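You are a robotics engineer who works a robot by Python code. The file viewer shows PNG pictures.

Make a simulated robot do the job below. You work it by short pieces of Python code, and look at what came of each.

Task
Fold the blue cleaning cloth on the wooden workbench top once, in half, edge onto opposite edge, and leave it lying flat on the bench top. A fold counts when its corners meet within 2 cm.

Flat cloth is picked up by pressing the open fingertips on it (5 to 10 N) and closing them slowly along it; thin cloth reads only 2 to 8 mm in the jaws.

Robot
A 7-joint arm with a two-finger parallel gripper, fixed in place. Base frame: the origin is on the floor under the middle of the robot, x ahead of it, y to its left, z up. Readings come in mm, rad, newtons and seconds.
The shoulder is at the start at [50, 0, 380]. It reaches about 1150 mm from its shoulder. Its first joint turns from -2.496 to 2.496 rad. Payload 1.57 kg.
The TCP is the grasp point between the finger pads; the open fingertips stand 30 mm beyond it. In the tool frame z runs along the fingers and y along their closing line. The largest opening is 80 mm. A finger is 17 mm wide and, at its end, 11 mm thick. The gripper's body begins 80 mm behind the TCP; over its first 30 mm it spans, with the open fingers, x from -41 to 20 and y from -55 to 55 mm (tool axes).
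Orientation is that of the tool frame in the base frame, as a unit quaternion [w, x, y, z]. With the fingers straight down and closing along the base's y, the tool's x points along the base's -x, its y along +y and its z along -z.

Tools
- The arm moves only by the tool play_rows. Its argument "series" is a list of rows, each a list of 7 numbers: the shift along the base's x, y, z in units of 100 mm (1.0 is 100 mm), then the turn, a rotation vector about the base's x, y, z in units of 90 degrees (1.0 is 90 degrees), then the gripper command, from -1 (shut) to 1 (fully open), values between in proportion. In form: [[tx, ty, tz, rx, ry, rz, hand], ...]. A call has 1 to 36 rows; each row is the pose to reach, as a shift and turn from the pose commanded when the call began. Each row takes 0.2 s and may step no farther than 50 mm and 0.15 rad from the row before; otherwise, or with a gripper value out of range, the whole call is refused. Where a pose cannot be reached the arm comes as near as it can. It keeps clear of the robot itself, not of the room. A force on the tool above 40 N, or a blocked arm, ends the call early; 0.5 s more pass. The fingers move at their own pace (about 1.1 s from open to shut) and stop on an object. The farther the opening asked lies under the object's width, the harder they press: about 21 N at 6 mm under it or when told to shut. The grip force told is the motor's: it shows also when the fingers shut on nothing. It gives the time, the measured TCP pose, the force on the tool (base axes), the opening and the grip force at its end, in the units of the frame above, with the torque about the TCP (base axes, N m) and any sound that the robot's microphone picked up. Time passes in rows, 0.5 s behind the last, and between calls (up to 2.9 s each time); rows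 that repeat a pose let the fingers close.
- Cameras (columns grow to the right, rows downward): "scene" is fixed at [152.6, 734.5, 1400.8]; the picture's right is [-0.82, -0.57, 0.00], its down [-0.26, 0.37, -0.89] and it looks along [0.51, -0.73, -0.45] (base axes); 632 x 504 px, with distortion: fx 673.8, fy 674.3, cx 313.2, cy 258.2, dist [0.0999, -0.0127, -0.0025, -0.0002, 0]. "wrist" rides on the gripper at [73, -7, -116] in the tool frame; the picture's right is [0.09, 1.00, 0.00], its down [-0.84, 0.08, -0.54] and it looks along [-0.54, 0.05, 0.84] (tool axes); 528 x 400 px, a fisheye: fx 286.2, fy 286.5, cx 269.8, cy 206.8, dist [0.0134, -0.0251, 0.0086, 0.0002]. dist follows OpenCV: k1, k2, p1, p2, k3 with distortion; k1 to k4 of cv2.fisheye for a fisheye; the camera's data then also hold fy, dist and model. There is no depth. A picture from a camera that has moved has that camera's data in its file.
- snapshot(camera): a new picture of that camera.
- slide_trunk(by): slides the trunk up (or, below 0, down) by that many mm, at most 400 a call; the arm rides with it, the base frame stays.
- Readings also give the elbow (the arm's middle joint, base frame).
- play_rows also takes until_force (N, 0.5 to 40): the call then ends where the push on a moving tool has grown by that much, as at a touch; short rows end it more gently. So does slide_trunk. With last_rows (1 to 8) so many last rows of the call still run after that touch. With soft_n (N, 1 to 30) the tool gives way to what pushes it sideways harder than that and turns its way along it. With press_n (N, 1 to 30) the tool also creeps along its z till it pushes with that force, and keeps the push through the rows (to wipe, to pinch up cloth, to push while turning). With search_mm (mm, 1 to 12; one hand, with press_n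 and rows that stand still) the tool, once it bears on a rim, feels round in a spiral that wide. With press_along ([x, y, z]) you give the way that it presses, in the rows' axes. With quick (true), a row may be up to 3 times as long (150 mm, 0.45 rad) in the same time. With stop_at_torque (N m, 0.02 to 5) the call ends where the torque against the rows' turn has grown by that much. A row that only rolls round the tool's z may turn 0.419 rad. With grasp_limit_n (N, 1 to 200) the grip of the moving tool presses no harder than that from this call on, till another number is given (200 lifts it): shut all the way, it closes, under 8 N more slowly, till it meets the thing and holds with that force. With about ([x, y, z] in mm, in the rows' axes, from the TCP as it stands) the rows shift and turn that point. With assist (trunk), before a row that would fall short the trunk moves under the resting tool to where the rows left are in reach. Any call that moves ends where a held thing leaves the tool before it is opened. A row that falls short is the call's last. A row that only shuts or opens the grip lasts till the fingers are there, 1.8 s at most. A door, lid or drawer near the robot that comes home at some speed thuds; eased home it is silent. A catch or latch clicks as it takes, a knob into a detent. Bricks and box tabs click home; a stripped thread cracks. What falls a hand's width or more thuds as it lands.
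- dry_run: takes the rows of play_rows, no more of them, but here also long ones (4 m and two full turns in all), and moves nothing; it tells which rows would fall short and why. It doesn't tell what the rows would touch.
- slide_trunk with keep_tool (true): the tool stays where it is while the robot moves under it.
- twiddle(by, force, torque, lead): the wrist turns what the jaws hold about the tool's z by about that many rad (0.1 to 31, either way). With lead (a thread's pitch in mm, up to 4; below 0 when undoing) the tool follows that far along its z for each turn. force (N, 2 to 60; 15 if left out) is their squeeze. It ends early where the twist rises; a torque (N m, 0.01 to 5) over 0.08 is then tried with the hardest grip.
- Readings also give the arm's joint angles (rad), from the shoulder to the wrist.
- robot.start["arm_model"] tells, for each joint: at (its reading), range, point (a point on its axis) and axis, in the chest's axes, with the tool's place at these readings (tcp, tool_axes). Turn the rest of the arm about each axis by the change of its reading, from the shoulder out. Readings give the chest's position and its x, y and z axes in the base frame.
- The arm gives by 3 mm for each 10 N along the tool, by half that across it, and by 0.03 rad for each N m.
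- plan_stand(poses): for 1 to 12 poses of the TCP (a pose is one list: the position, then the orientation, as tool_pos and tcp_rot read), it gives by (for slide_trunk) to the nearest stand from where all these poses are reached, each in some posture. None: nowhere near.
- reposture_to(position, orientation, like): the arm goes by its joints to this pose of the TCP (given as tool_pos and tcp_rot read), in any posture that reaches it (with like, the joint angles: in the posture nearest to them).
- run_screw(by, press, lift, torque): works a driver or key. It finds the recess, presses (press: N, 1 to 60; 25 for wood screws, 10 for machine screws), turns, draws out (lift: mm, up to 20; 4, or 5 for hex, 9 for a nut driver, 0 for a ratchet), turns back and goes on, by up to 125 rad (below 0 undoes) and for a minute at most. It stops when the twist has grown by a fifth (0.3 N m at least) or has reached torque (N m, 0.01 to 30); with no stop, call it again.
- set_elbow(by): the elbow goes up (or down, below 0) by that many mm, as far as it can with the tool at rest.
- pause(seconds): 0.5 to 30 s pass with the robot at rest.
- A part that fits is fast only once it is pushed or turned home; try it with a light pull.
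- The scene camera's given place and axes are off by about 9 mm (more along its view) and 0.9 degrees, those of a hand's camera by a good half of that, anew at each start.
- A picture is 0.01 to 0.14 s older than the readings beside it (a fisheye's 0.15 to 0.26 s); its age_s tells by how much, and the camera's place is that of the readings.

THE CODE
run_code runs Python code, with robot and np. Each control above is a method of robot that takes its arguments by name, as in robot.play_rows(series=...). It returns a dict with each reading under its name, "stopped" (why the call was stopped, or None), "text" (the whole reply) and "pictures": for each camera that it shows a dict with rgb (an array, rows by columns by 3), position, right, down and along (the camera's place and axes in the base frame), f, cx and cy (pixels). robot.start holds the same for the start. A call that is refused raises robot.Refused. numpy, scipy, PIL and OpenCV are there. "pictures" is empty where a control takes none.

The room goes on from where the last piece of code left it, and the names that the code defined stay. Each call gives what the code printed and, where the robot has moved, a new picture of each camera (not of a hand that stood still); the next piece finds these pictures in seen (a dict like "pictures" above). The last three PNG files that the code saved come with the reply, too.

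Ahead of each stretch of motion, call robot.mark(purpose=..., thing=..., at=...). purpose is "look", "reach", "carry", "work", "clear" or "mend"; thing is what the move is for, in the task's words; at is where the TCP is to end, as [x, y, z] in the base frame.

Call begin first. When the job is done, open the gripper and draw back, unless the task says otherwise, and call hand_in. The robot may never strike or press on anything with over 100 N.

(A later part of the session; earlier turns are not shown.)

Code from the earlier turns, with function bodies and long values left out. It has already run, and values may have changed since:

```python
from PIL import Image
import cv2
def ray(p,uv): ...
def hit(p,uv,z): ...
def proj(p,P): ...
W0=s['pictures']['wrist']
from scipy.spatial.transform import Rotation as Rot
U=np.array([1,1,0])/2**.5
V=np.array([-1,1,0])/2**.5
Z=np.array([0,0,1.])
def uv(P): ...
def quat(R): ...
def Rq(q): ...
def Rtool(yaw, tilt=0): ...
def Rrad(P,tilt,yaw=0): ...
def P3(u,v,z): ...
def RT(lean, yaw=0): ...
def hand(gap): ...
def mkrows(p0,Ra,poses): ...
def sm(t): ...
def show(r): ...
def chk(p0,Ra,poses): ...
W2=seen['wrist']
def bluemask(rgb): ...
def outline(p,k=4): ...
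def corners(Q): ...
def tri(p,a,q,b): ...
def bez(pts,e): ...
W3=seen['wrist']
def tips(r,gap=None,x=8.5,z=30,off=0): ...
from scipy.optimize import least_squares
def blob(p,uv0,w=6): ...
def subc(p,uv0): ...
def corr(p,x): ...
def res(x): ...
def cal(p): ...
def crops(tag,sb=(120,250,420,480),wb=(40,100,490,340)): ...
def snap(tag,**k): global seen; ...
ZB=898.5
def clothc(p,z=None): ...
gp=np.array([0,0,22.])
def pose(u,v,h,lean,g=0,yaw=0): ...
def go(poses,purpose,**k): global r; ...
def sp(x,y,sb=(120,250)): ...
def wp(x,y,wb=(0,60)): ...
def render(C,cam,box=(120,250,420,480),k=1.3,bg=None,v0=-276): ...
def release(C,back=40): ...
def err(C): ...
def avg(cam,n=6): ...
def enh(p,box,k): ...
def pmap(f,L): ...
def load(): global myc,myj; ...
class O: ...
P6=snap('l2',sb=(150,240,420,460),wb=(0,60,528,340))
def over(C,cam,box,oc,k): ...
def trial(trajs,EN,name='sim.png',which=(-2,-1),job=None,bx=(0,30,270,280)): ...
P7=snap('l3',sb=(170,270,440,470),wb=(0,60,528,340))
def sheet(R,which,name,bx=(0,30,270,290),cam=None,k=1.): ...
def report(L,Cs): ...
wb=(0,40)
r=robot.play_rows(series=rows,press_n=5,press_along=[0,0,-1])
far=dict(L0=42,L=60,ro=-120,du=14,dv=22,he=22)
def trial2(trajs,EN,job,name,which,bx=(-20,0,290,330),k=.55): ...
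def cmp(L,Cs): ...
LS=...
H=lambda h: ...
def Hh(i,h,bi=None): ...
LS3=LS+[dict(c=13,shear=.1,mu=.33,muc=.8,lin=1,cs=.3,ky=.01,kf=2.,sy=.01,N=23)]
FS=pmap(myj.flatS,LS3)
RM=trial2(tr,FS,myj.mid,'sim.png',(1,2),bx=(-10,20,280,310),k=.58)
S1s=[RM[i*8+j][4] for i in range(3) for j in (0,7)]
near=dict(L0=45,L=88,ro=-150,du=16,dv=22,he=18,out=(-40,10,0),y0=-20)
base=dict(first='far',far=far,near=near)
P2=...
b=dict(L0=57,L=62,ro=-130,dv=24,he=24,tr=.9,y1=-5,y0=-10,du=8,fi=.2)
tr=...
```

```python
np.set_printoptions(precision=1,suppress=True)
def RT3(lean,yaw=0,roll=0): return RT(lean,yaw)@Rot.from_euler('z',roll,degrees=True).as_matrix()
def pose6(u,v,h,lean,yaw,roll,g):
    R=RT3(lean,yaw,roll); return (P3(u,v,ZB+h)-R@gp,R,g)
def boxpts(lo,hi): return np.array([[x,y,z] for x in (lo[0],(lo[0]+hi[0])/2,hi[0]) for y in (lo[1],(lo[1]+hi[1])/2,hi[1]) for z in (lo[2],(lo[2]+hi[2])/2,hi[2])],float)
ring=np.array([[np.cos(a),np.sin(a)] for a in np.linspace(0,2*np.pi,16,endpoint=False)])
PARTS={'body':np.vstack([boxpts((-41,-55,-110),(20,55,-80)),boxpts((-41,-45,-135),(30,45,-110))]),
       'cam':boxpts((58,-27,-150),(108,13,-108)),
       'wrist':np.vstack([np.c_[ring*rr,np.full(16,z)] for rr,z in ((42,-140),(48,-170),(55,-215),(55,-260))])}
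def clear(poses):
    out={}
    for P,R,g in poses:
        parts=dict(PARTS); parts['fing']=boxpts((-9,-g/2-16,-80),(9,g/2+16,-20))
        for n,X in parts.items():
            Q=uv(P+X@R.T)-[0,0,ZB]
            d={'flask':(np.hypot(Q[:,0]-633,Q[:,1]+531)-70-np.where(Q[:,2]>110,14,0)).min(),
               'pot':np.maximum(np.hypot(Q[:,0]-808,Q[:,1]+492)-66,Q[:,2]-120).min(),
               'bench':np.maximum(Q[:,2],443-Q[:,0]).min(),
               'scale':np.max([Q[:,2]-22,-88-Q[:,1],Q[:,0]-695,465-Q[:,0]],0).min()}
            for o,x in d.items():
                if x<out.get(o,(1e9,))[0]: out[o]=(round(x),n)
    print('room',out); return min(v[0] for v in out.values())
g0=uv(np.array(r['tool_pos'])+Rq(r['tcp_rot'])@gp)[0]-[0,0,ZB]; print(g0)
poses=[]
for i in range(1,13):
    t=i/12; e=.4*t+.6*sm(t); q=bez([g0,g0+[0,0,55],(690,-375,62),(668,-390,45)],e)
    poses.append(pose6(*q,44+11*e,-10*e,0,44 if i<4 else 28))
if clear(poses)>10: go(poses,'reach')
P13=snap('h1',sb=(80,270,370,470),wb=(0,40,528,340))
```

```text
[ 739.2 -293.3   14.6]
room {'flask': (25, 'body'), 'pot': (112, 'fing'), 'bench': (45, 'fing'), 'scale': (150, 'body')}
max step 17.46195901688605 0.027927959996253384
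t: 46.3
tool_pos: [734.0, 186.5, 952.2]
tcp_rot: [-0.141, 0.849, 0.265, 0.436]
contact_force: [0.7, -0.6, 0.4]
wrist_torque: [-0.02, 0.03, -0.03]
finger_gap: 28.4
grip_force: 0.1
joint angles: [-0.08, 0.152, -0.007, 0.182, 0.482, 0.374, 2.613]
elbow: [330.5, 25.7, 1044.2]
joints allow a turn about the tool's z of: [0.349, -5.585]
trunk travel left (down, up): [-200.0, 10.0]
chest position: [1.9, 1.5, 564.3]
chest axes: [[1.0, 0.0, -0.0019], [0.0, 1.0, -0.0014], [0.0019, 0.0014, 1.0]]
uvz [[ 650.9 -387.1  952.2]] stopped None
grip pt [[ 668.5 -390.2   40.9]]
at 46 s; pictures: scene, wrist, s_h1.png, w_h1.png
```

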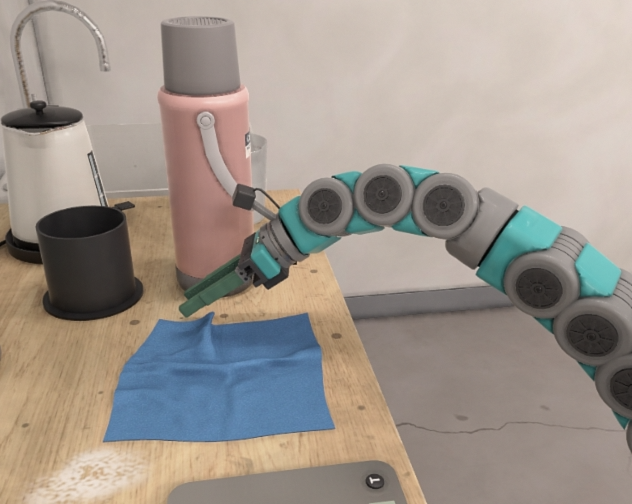

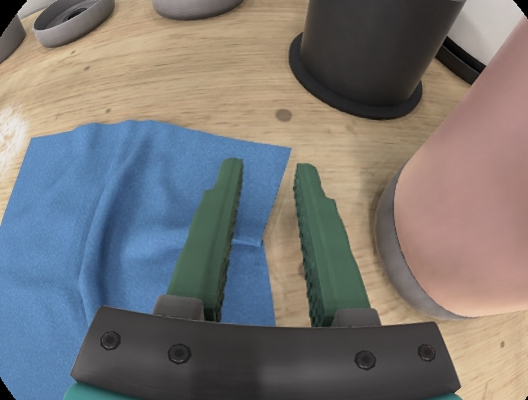

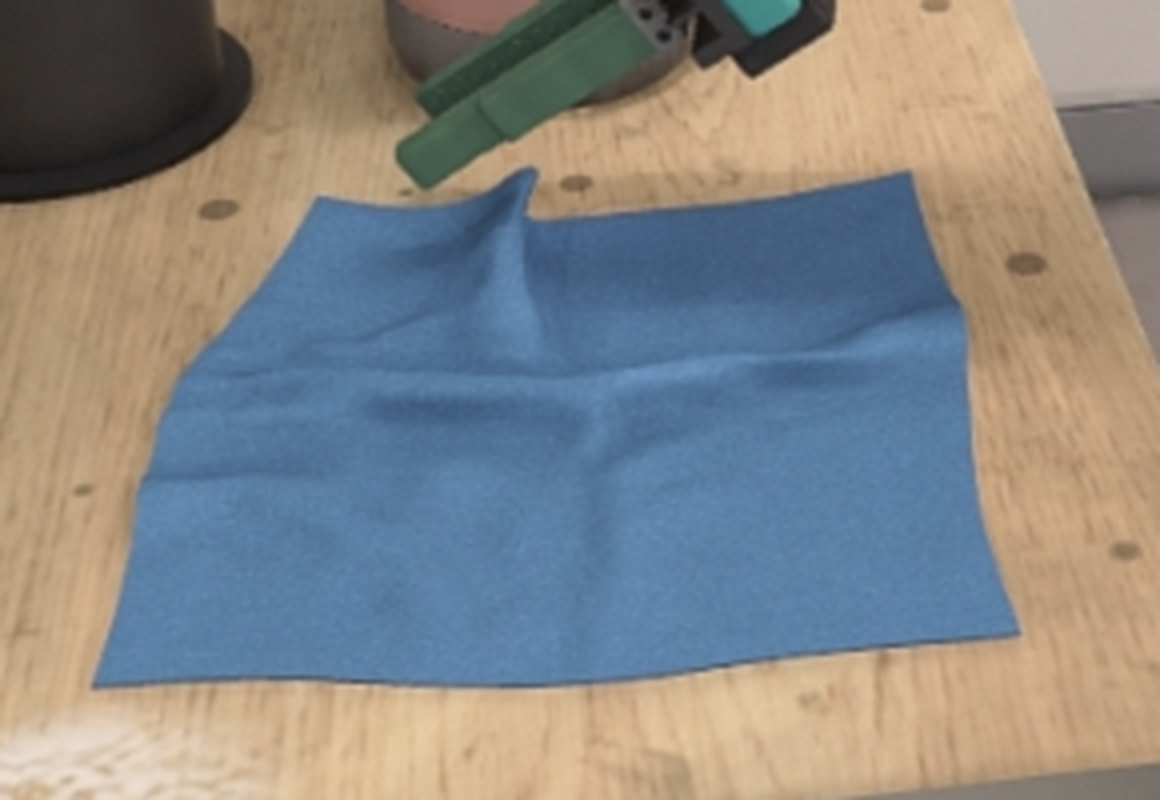

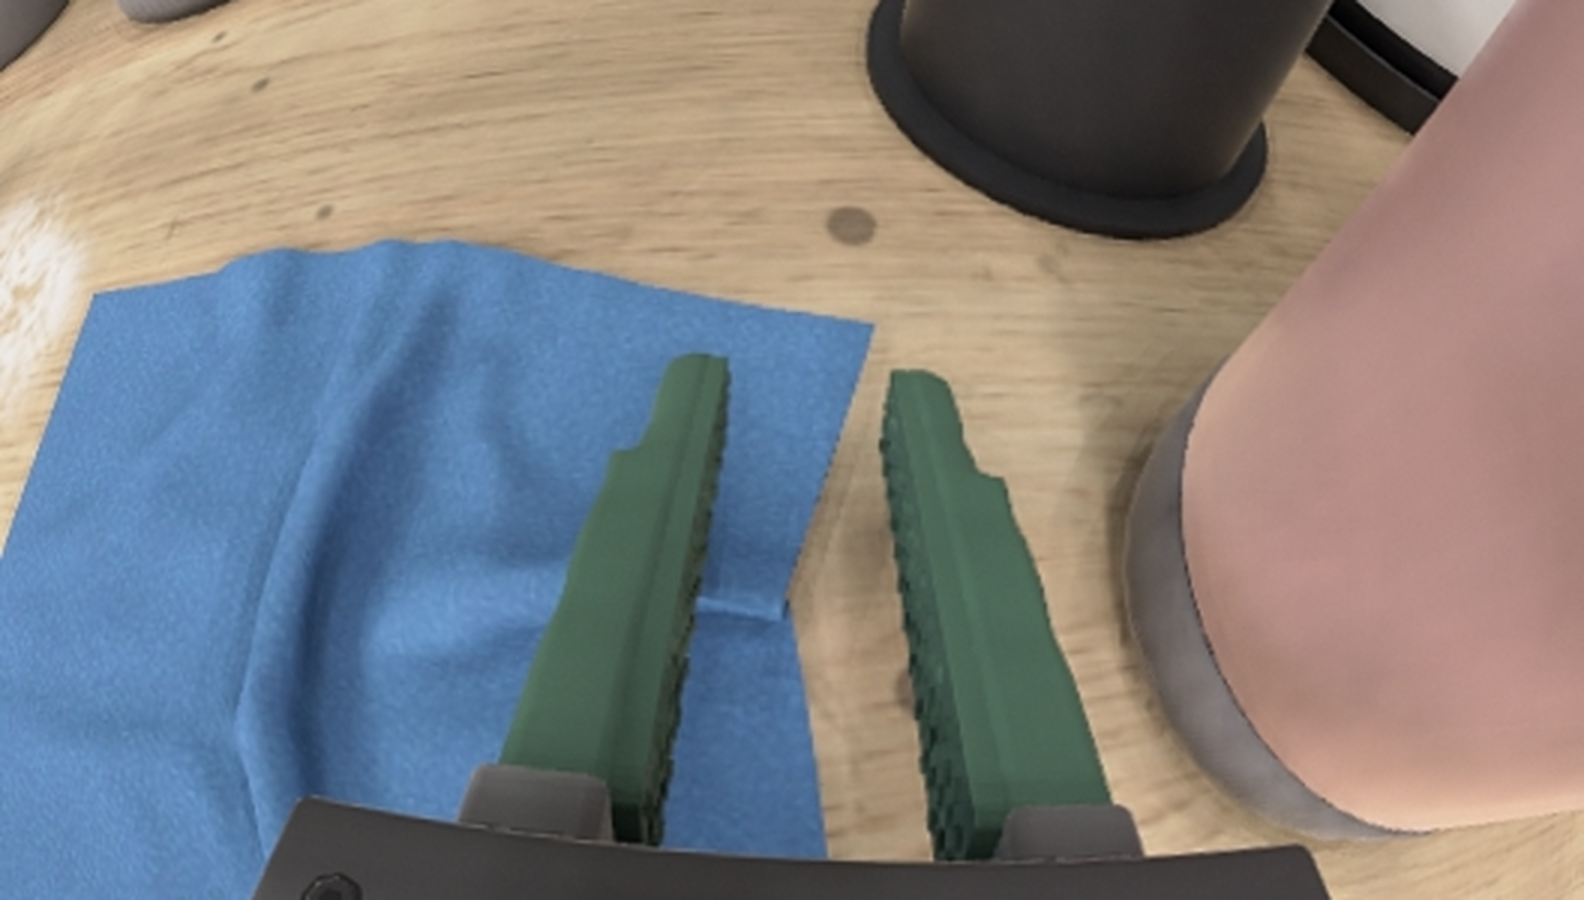

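```python
S13=cal(P13['scene']); W13=cal(P13['wrist']); sb=(80,270)
print('FR',(tri(S13,sp(319,196,sb),W13,wp(875,324,wb))-[0,0,ZB]).ravel())
print('ruck',(tri(S13,sp(534,168,sb),W13,wp(785,612,wb))-[0,0,ZB]).ravel())
print('edge',uv(hit(W13,[wp(*a,wb) for a in [(875,324),(852,400),(822,480),(800,560),(793,640),(812,740),(828,850)]],ZB+1.5))[:,:2].round(1).tolist())
print('FL,NL,NR',uv(hit(S13,[sp(*a,sb) for a in [(92,687),(1021,634),(911,171)]],ZB+1.5))[:,:2].round(1).tolist())
def ortho(p,h=1.5,ur=(440,800),vr=(-460,-90),k=2.5):
    us=np.arange(ur[1],ur[0],-1/k); vs=np.arange(vr[1],vr[0],-1/k); UU,VV=np.meshgrid(us,vs,indexing='ij')
    P=UU.reshape(-1,1)*U+VV.reshape(-1,1)*V+Z*(ZB+h)
    if p['model']=='fisheye': q=proj(p,P)
    else:
        c=(P-p['position'])@np.array([p['right'],p['down'],p['along']]).T; x=c[:,0]/c[:,2]; y=c[:,1]/c[:,2]; k1,k2,p1,p2,k3=p['dist']; r2=x*x+y*y; f=1+k1*r2+k2*r2*r2
        q=np.c_[p['cx']+p['f']*(x*f+2*p1*x*y+p2*(r2+2*x*x)),p['cy']+p['fy']*(y*f+p1*(r2+2*y*y)+2*p2*x*y)]
    im=cv2.remap(p['rgb'],q[:,0].reshape(UU.shape).astype(np.float32),q[:,1].reshape(UU.shape).astype(np.float32),cv2.INTER_CUBIC)
    for u in range(50*(ur[0]//50+1),ur[1],50):
        for v in range(50*(vr[0]//50+1),vr[1],50): cv2.drawMarker(im,(int((vr[1]-v)*k),int((ur[1]-u)*k)),(255,255,0),cv2.MARKER_CROSS,7,1)
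        cv2.putText(im,str(u),(2,int((ur[1]-u)*k)+4),0,.45,(0,0,0),1)
    for v in range(50*(vr[0]//50+1),vr[1],50): cv2.putText(im,str(v),(int((vr[1]-v)*k)-20,12),0,.45,(0,0,0),1)
    return im
Image.fromarray(np.hstack([ortho(S13,k=2),ortho(W13,k=2)])).save('o.png')
```

```text
FR [ 714.1 -415.7    1.7  714.2 -415.7    1.8]
ruck [ 639.2 -383.6   25.   639.2 -383.6   25. ]
edge [[714.4, -415.8], [693.7, -406.8], [674.2, -397.1], [656.2, -389.8], [638.9, -386.1], [617.6, -387.3], [594.8, -387.5]]
FL,NL,NR [[761.4, -173.4], [513.7, -153.2], [507.0, -400.1]]
at 46 s; pictures: o.png
```

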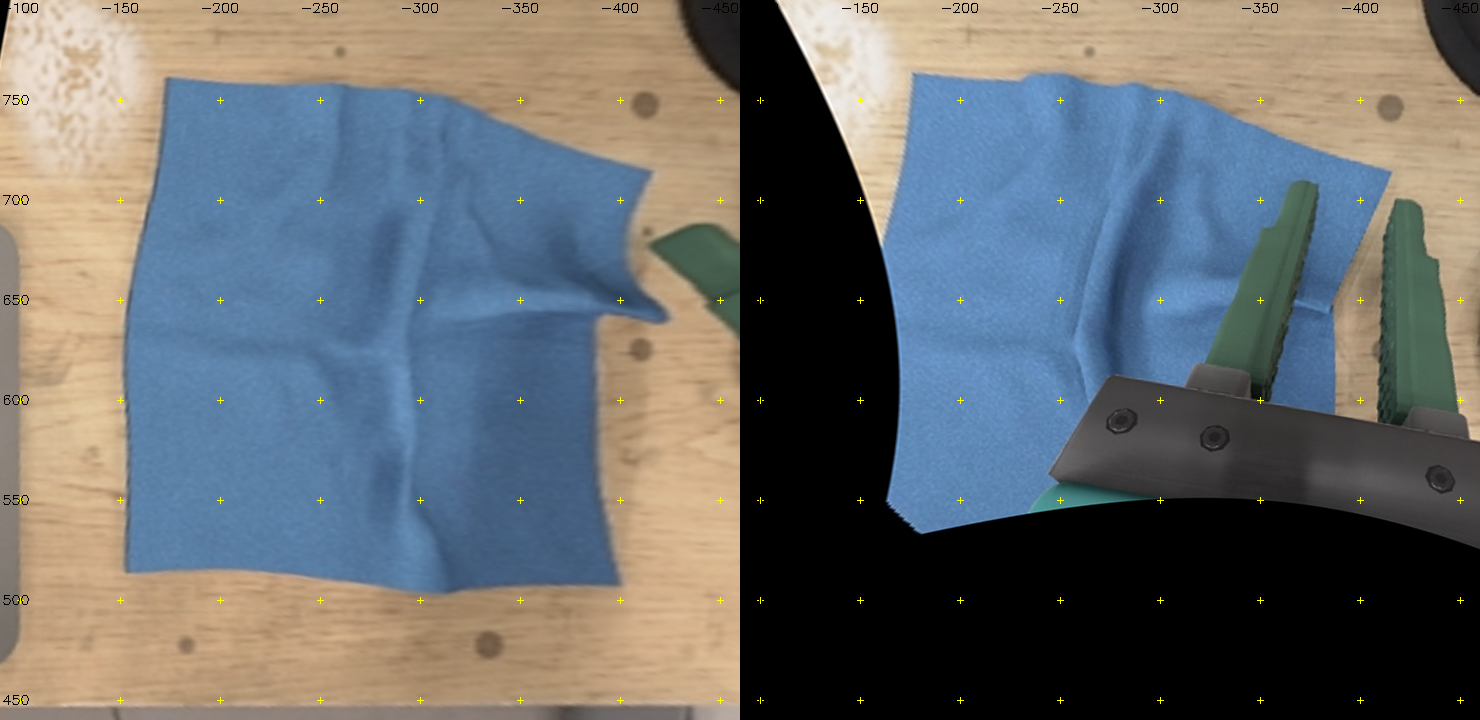

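```python
def cur():
    R=Rq(r['tcp_rot']); return uv(np.array(r['tool_pos'])+R@gp)[0]-[0,0,ZB]
def contact_pose(u,v,dh,lean,yaw,g):
    R=RT3(lean,yaw); return (P3(u,v,ZB+2+dh)-R@np.array([-8.5,0,30]),R,g)
tg=contact_pose(682,-375.8,0,55,-25,28); gq=uv(tg[0]+tg[1]@gp)[0]-[0,0,ZB]; print(gq)
g0=cur(); poses=[]
for i in range(1,7):
    e=i/6; q=bez([g0,gq+[0,0,24],gq+[0,0,8]],e); poses.append(pose6(*q,55,-10-15*min(1,e*1.3),0,28))
poses+=[contact_pose(682,-375.8,d,55,-25,28) for d in (5,3,1,-1,-3,-5)]
if clear(poses)>8 and go(poses,'reach',until_force=3):
    print(Rq(r['tcp_rot'])[2,1],uv(tips(r,x=-8.5)))
P14=snap('t1',sb=(80,270,370,470),wb=(0,40,528,340))
```

```text
[ 680.5 -375.1   13.6]
room {'flask': (33, 'body'), 'pot': (125, 'fing'), 'bench': (25, 'fing'), 'scale': (138, 'wrist')}
max step 7.0255098901542175 0.05672320068981575
t: 49.3
tool_pos: [729.8, 208.9, 926.8]
tcp_rot: [-0.081, 0.873, 0.156, 0.456]
contact_force: [-0.1, -0.3, 1.9]
wrist_torque: [0.01, -0.06, -0.01]
finger_gap: 28.4
grip_force: 0.4
joint angles: [-0.028, 0.115, -0.134, 0.241, 0.443, 0.288, 2.925]
elbow: [299.2, 86.6, 1043.6]
joints allow a turn about the tool's z of: [0.0, -6.109]
trunk travel left (down, up): [-200.0, 10.0]
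chest position: [1.7, 1.6, 564.3]
chest axes: [[1.0, 0.0, -0.0015], [0.0, 1.0, -0.0016], [0.0015, 0.0016, 1.0]]
stopped in row 12: the force on the tool changed by as much as was asked; the commanded pose now lies on the row's line, as far along as the tool got
uvz [[ 663.8 -368.3  926.8]] stopped stopped in row 12: the force on the tool changed by as much as was asked; the commanded pose now lies on the row's line, as far along as the tool got
grip pt [[ 680.2 -375.9   15.7]]
0.0008451869301731585 [[ 687.6 -363.7  902.7]
 [ 675.8 -389.5  902.7]]
at 49 s; pictures: scene, wrist, s_t1.png, w_t1.png
```

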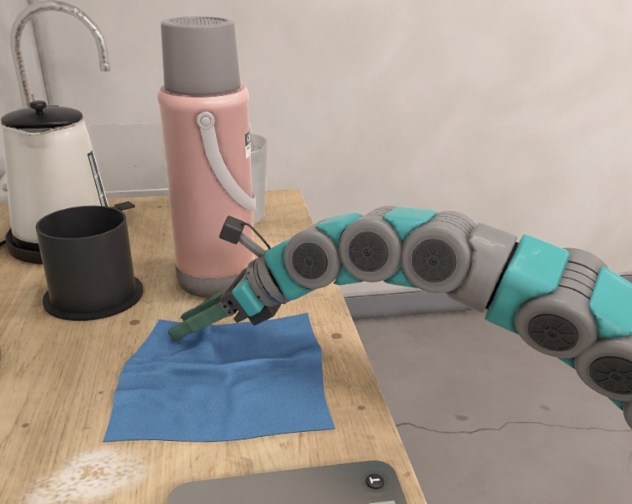

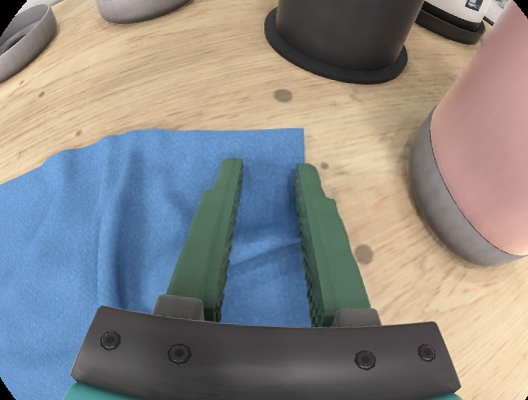

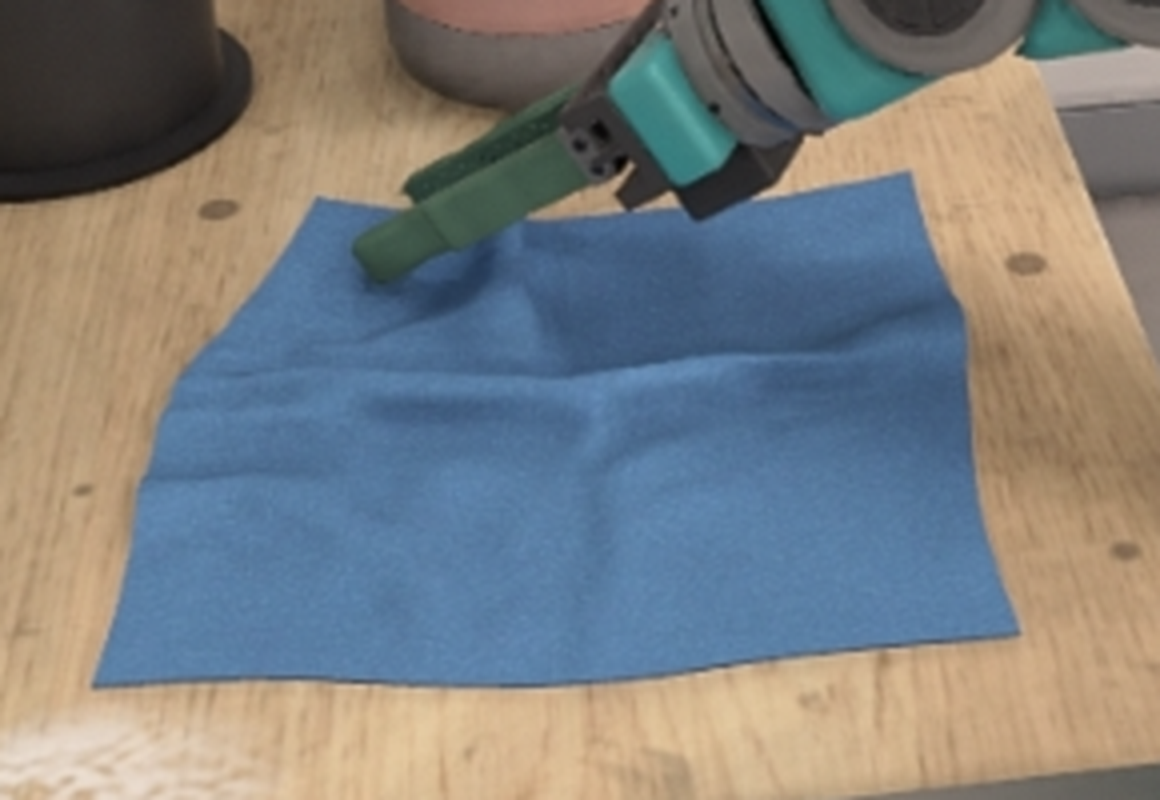

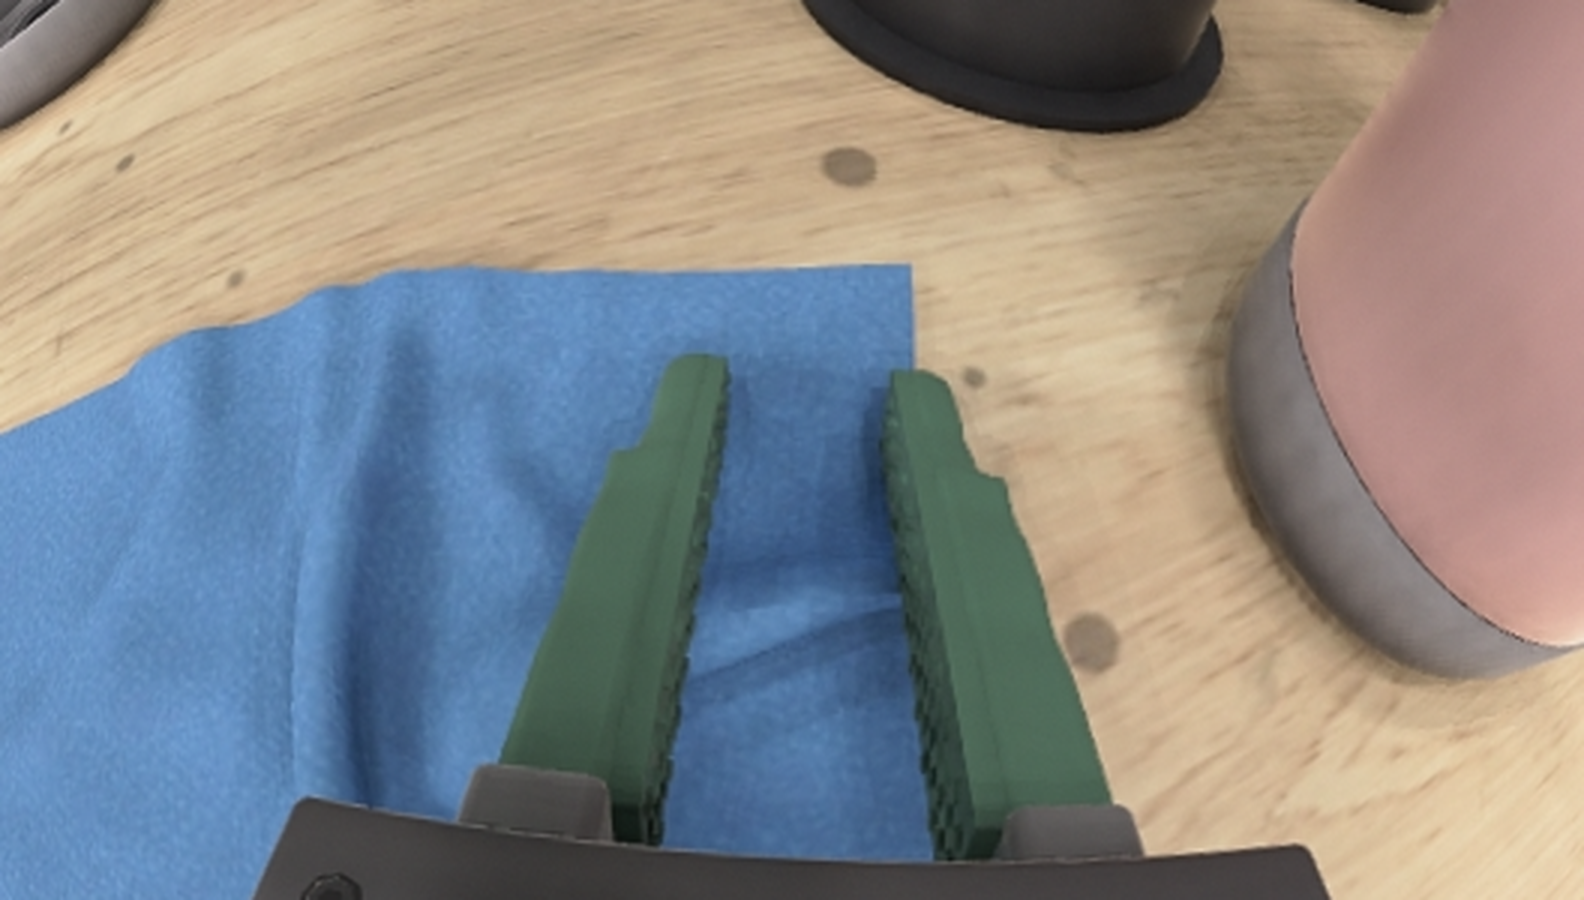

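```python
robot.mark(purpose='work',thing='blue cleaning cloth',at=[float(x) for x in r['tool_pos']])
rows=[[0,0,0,0,0,0,hand(g)] for g in (28,28,28,24,20,16,12,8,4,0,0)]
r=robot.play_rows(series=rows,press_n=7,press_along=[0,0,-1]); show(r); print(uv(tips(r,x=-8.5)))
P15=snap('p2',sb=(80,270,370,470),wb=(0,40,528,340))
```

```text
t: 56.6
tool_pos: [727.1, 208.4, 925.3]
tcp_rot: [-0.079, 0.871, 0.155, 0.46]
contact_force: [-0.7, 0.6, 6.8]
mean force: [-0.12, -0.02, 6.59]
wrist_torque: [0.08, -0.13, 0.04]
finger_gap: 2.3
grip_force: 6.5
joint angles: [-0.03, 0.113, -0.136, 0.246, 0.445, 0.281, 2.922]
elbow: [295.8, 87.9, 1044.6]
joints allow a turn about the tool's z of: [0.0, -6.109]
trunk travel left (down, up): [-200.0, 10.0]
chest position: [1.3, 1.5, 564.3]
chest axes: [[1.0, 0.0, -0.0007], [0.0, 1.0, -0.0015], [0.0007, 0.0015, 1.0]]
uvz [[ 661.5 -366.8  925.3]] stopped None
[[ 680.  -374.3  901.3]
 [ 679.1 -376.4  901.4]]
at 57 s; pictures: scene, wrist, s_p2.png, w_p2.png
```

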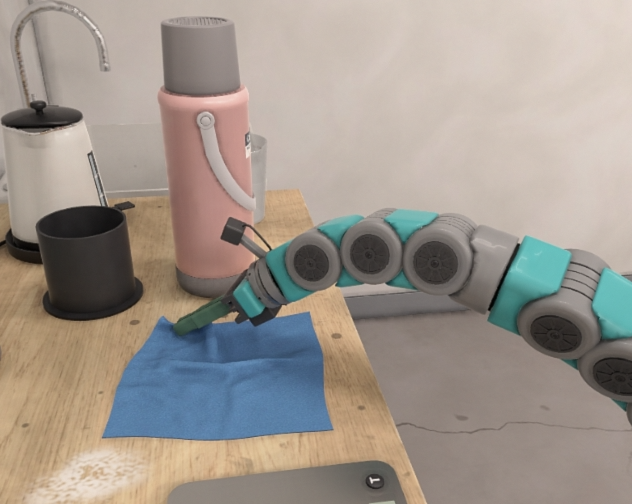

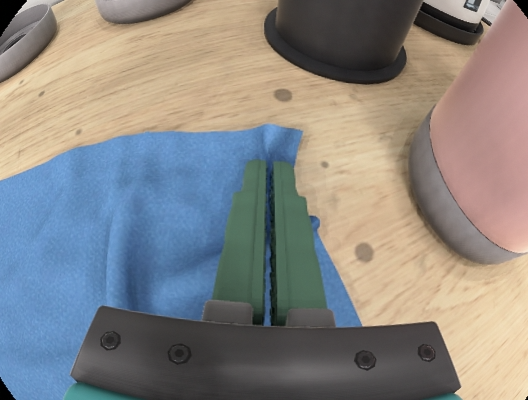

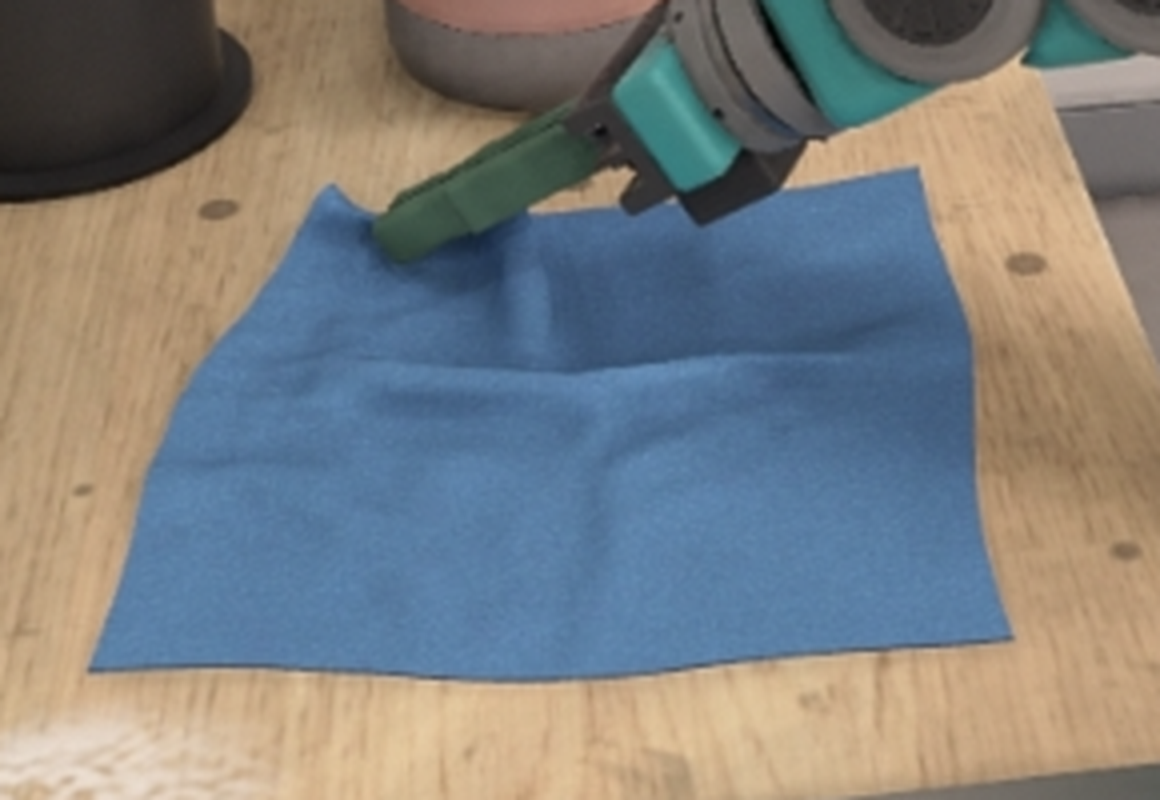

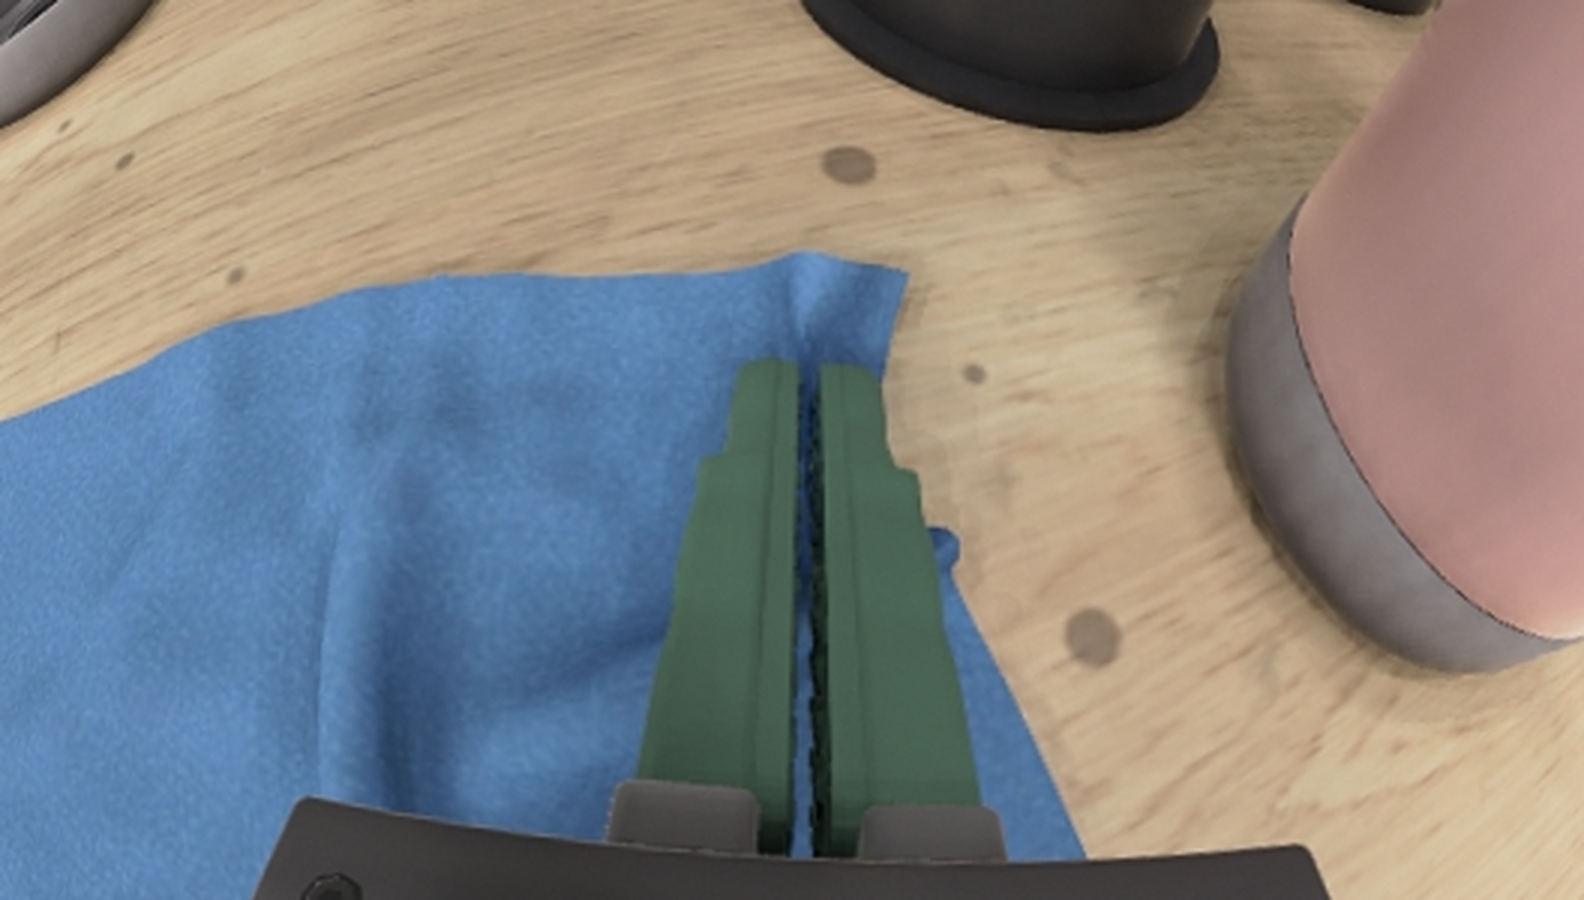

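```python
S15=cal(P15['scene'])
print('FL,NL,NR',uv(hit(S15,[sp(*a,sb) for a in [(88,671),(1015,639),(919,166),(300,668)]],ZB+1.5))[:,:2].round(1).tolist())
s1=cur(); e1=np.array([722,-203,24.])
def arc1(t,e=None):
    e=e1 if e is None else e
    q=bez([s1,np.array([716,-378,112]),e+[-25,-10,135],e],t)
    tr=min(1,t/.9)
    return pose6(*q,55+2*tr,-25+20*min(1,t/.7),-150*tr,0)
full=[arc1(t) for t in np.linspace(1/30,1,30)]
clear(full); p0=np.array(r['tool_pos']); print(robot.dry_run(series=mkrows(p0,Rq(r['tcp_rot']),full))['text'])
poses=[arc1(t) for t in 0.55*(.3*np.linspace(1/17,1,17)**2+.7*np.linspace(1/17,1,17))]
if clear(full)>10: go(poses,'work')
P16=snap('a1',sb=(60,220,380,470),wb=(0,0,528,340))
```

```text
FL,NL,NR [[763.2, -180.0], [515.7, -151.4], [503.7, -403.1], [707.8, -171.4]]
room {'flask': (57, 'body'), 'pot': (125, 'fing'), 'bench': (5, 'cam'), 'scale': (33, 'cam')}
every row is in reach
room {'flask': (57, 'body'), 'pot': (125, 'fing'), 'bench': (5, 'cam'), 'scale': (33, 'cam')}
at 57 s; pictures: scene, wrist, s_a1.png, w_a1.png
```

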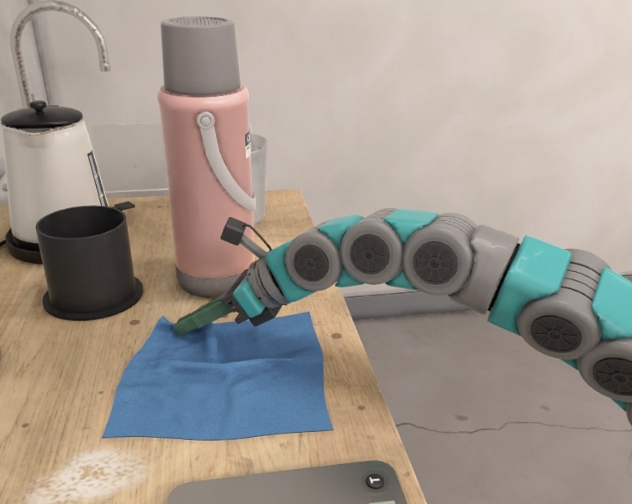

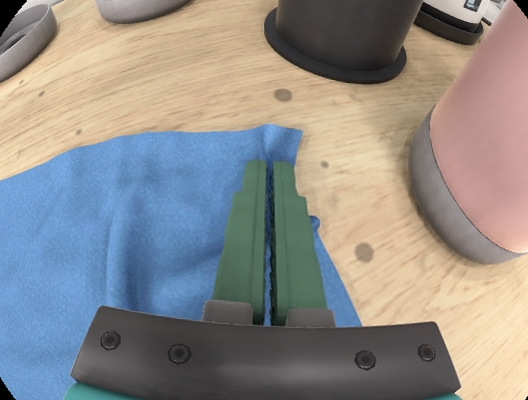

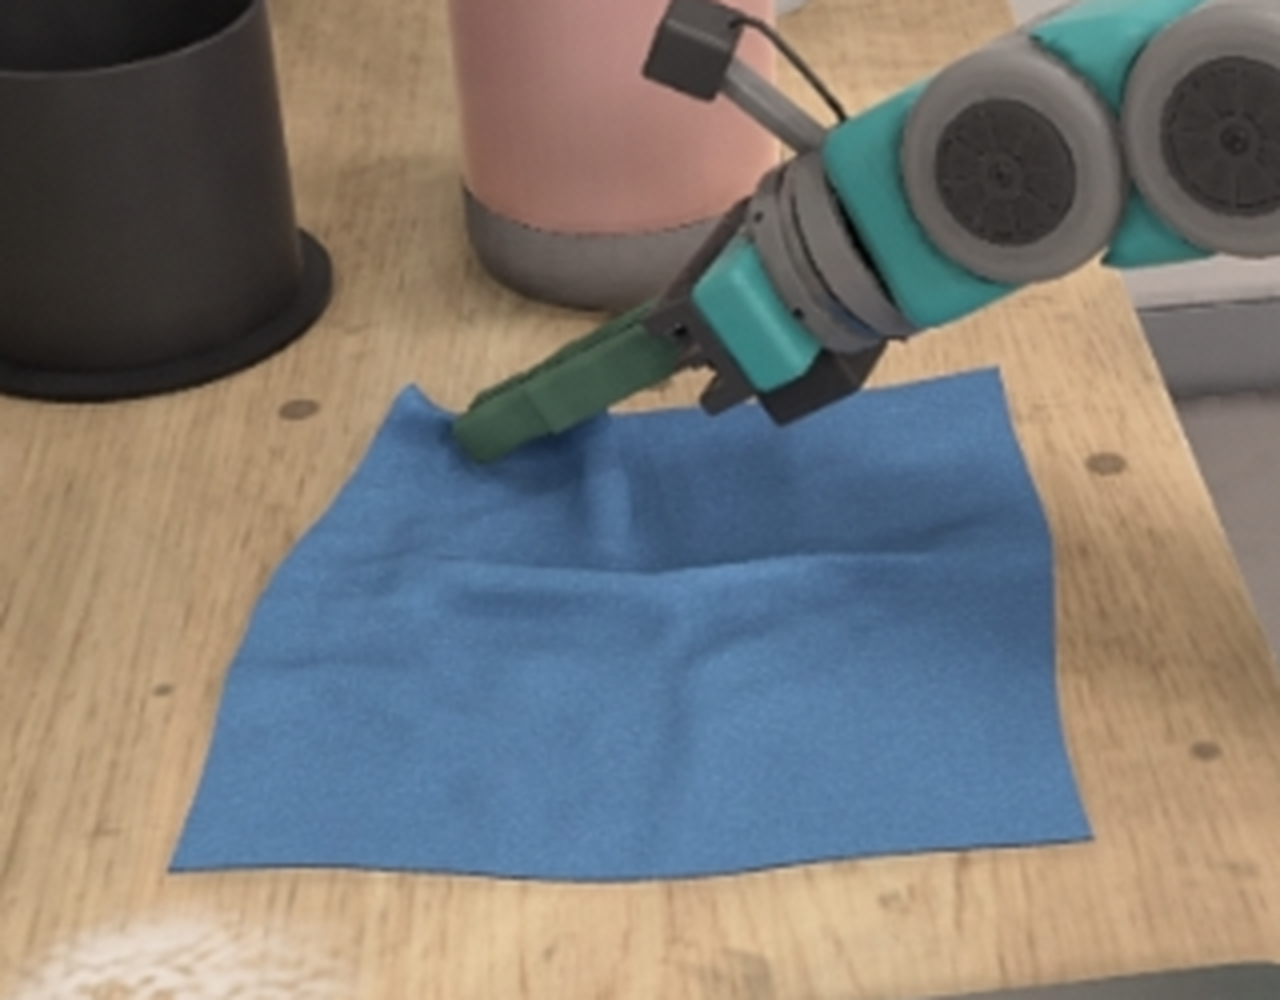

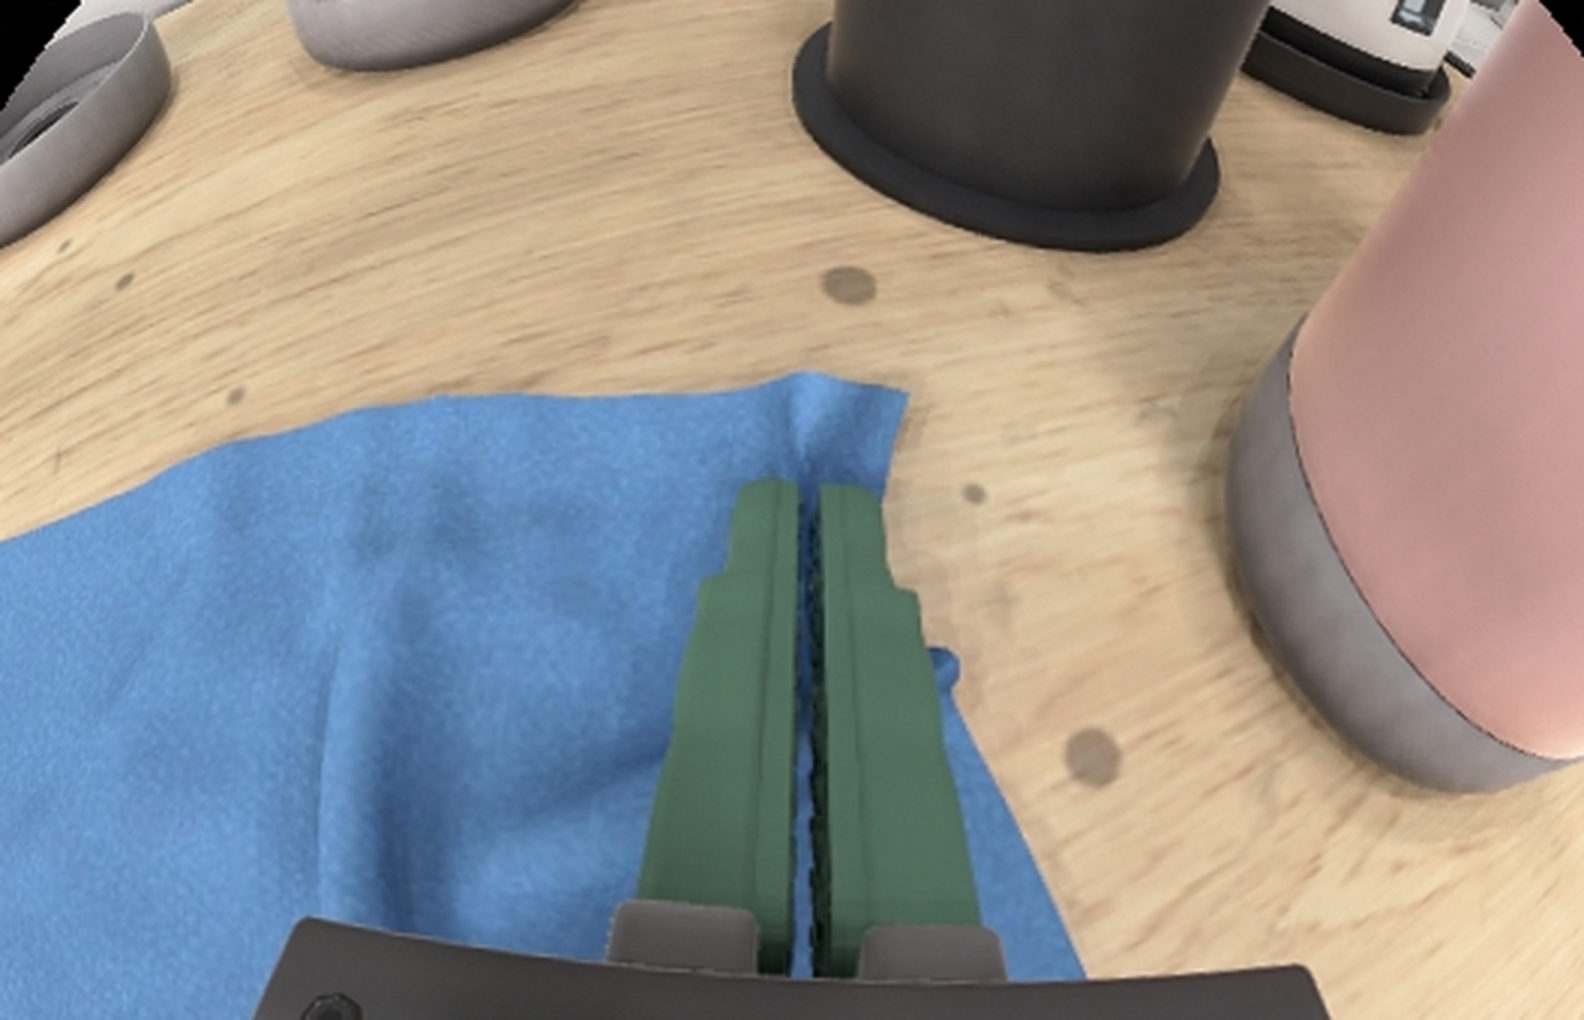

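```python
obsC=[(W2,(457,154)),(W3,(190,218)),(P6['wrist'],(373.5,207.5)),(P7['wrist'],(432.5,271.5)),(P15['wrist'],(232,231.5)),(W0,(566,365))]
Rw=lambda p:np.array([p['right'],p['down'],p['along']]).T
f=lambda x:np.concatenate([proj(S15,p['position']+Rw(p)@x)[0]-q for p,q in obsC])
so=least_squares(f,np.zeros(3)); print(so.x,so.fun)
Rt=Rq(r['tcp_rot']); pw=P15['wrist']; cc=Rt.T@(pw['position']+Rw(pw)@so.x-np.array(r['tool_pos'])); print('centre in tool',cc)
cube=boxpts((-15,-15,-15),(15,15,15))@(Rt.T@Rw(pw)).T+cc
im=cv2.resize(P15['scene']['rgb'][200:290,200:300],None,fx=8,fy=8,interpolation=cv2.INTER_CUBIC)
for a in proj(S15,np.array(r['tool_pos'])+cube@Rt.T): cv2.circle(im,tuple(int(t) for t in (a-[200,200]+.5)*8),3,(255,0,0),-1)
Image.fromarray(im).save('c.png')
PARTS['cam']=cube; clear(full)
```

```text
[ -0.6   4.2 -16.3] [ 1.6  0.2  0.1  1.5 -0.9 -0.5 -1.1  0.5  1.9 -1.3  2.2  0.4]
centre in tool [  79.3   -8.1 -132.8]
room {'flask': (57, 'body'), 'pot': (125, 'fing'), 'bench': (27, 'cam'), 'scale': (45, 'cam')}
at 57 s; pictures: c.png
```

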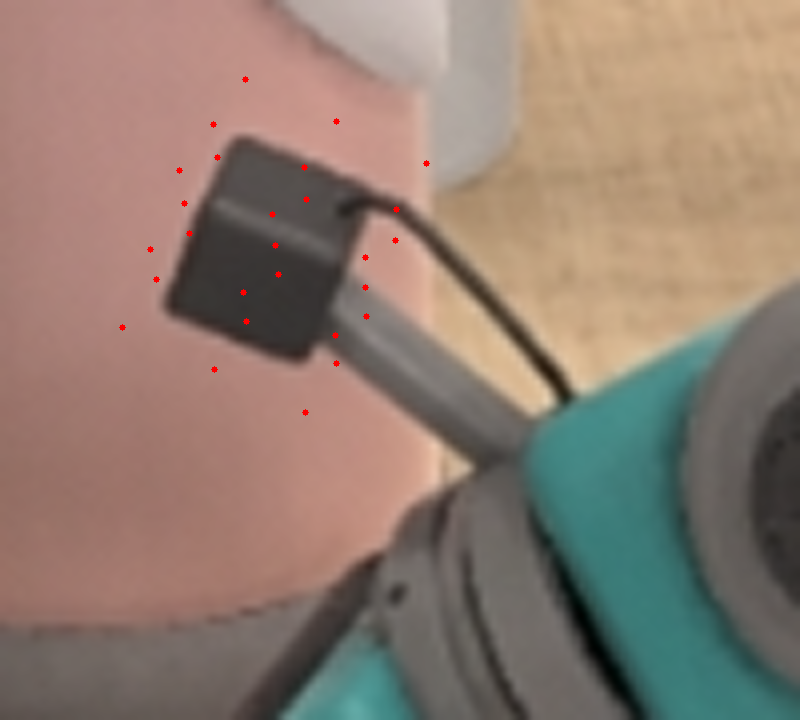

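```python
go(poses,'work')
P16=snap('a1',sb=(60,220,380,470),wb=(0,0,528,340))
```

```text
max step 10.169003956764428 0.13332041595222666
t: 60.5
tool_pos: [684.6, 289.6, 1015.6]
tcp_rot: [0.223, 0.394, 0.79, 0.413]
contact_force: [0.4, -0.5, -0.2]
wrist_torque: [0.03, -0.03, 0.01]
finger_gap: 2.3
grip_force: 5.9
joint angles: [-0.129, 0.154, -0.086, 0.122, 0.449, 0.412, 1.279]
elbow: [306.2, 88.5, 1057.2]
joints allow a turn about the tool's z of: [1.571, -4.189]
trunk travel left (down, up): [-200.0, 10.0]
chest position: [1.8, 1.7, 564.3]
chest axes: [[1.0, 0.0, -0.0016], [0.0, 1.0, -0.0018], [0.0016, 0.0018, 1.0]]
uvz [[ 688.9 -279.3 1015.6]] stopped None
grip pt [[ 706.8 -282.4  104.8]]
at 61 s; pictures: scene, wrist, s_a1.png, w_a1.png
```

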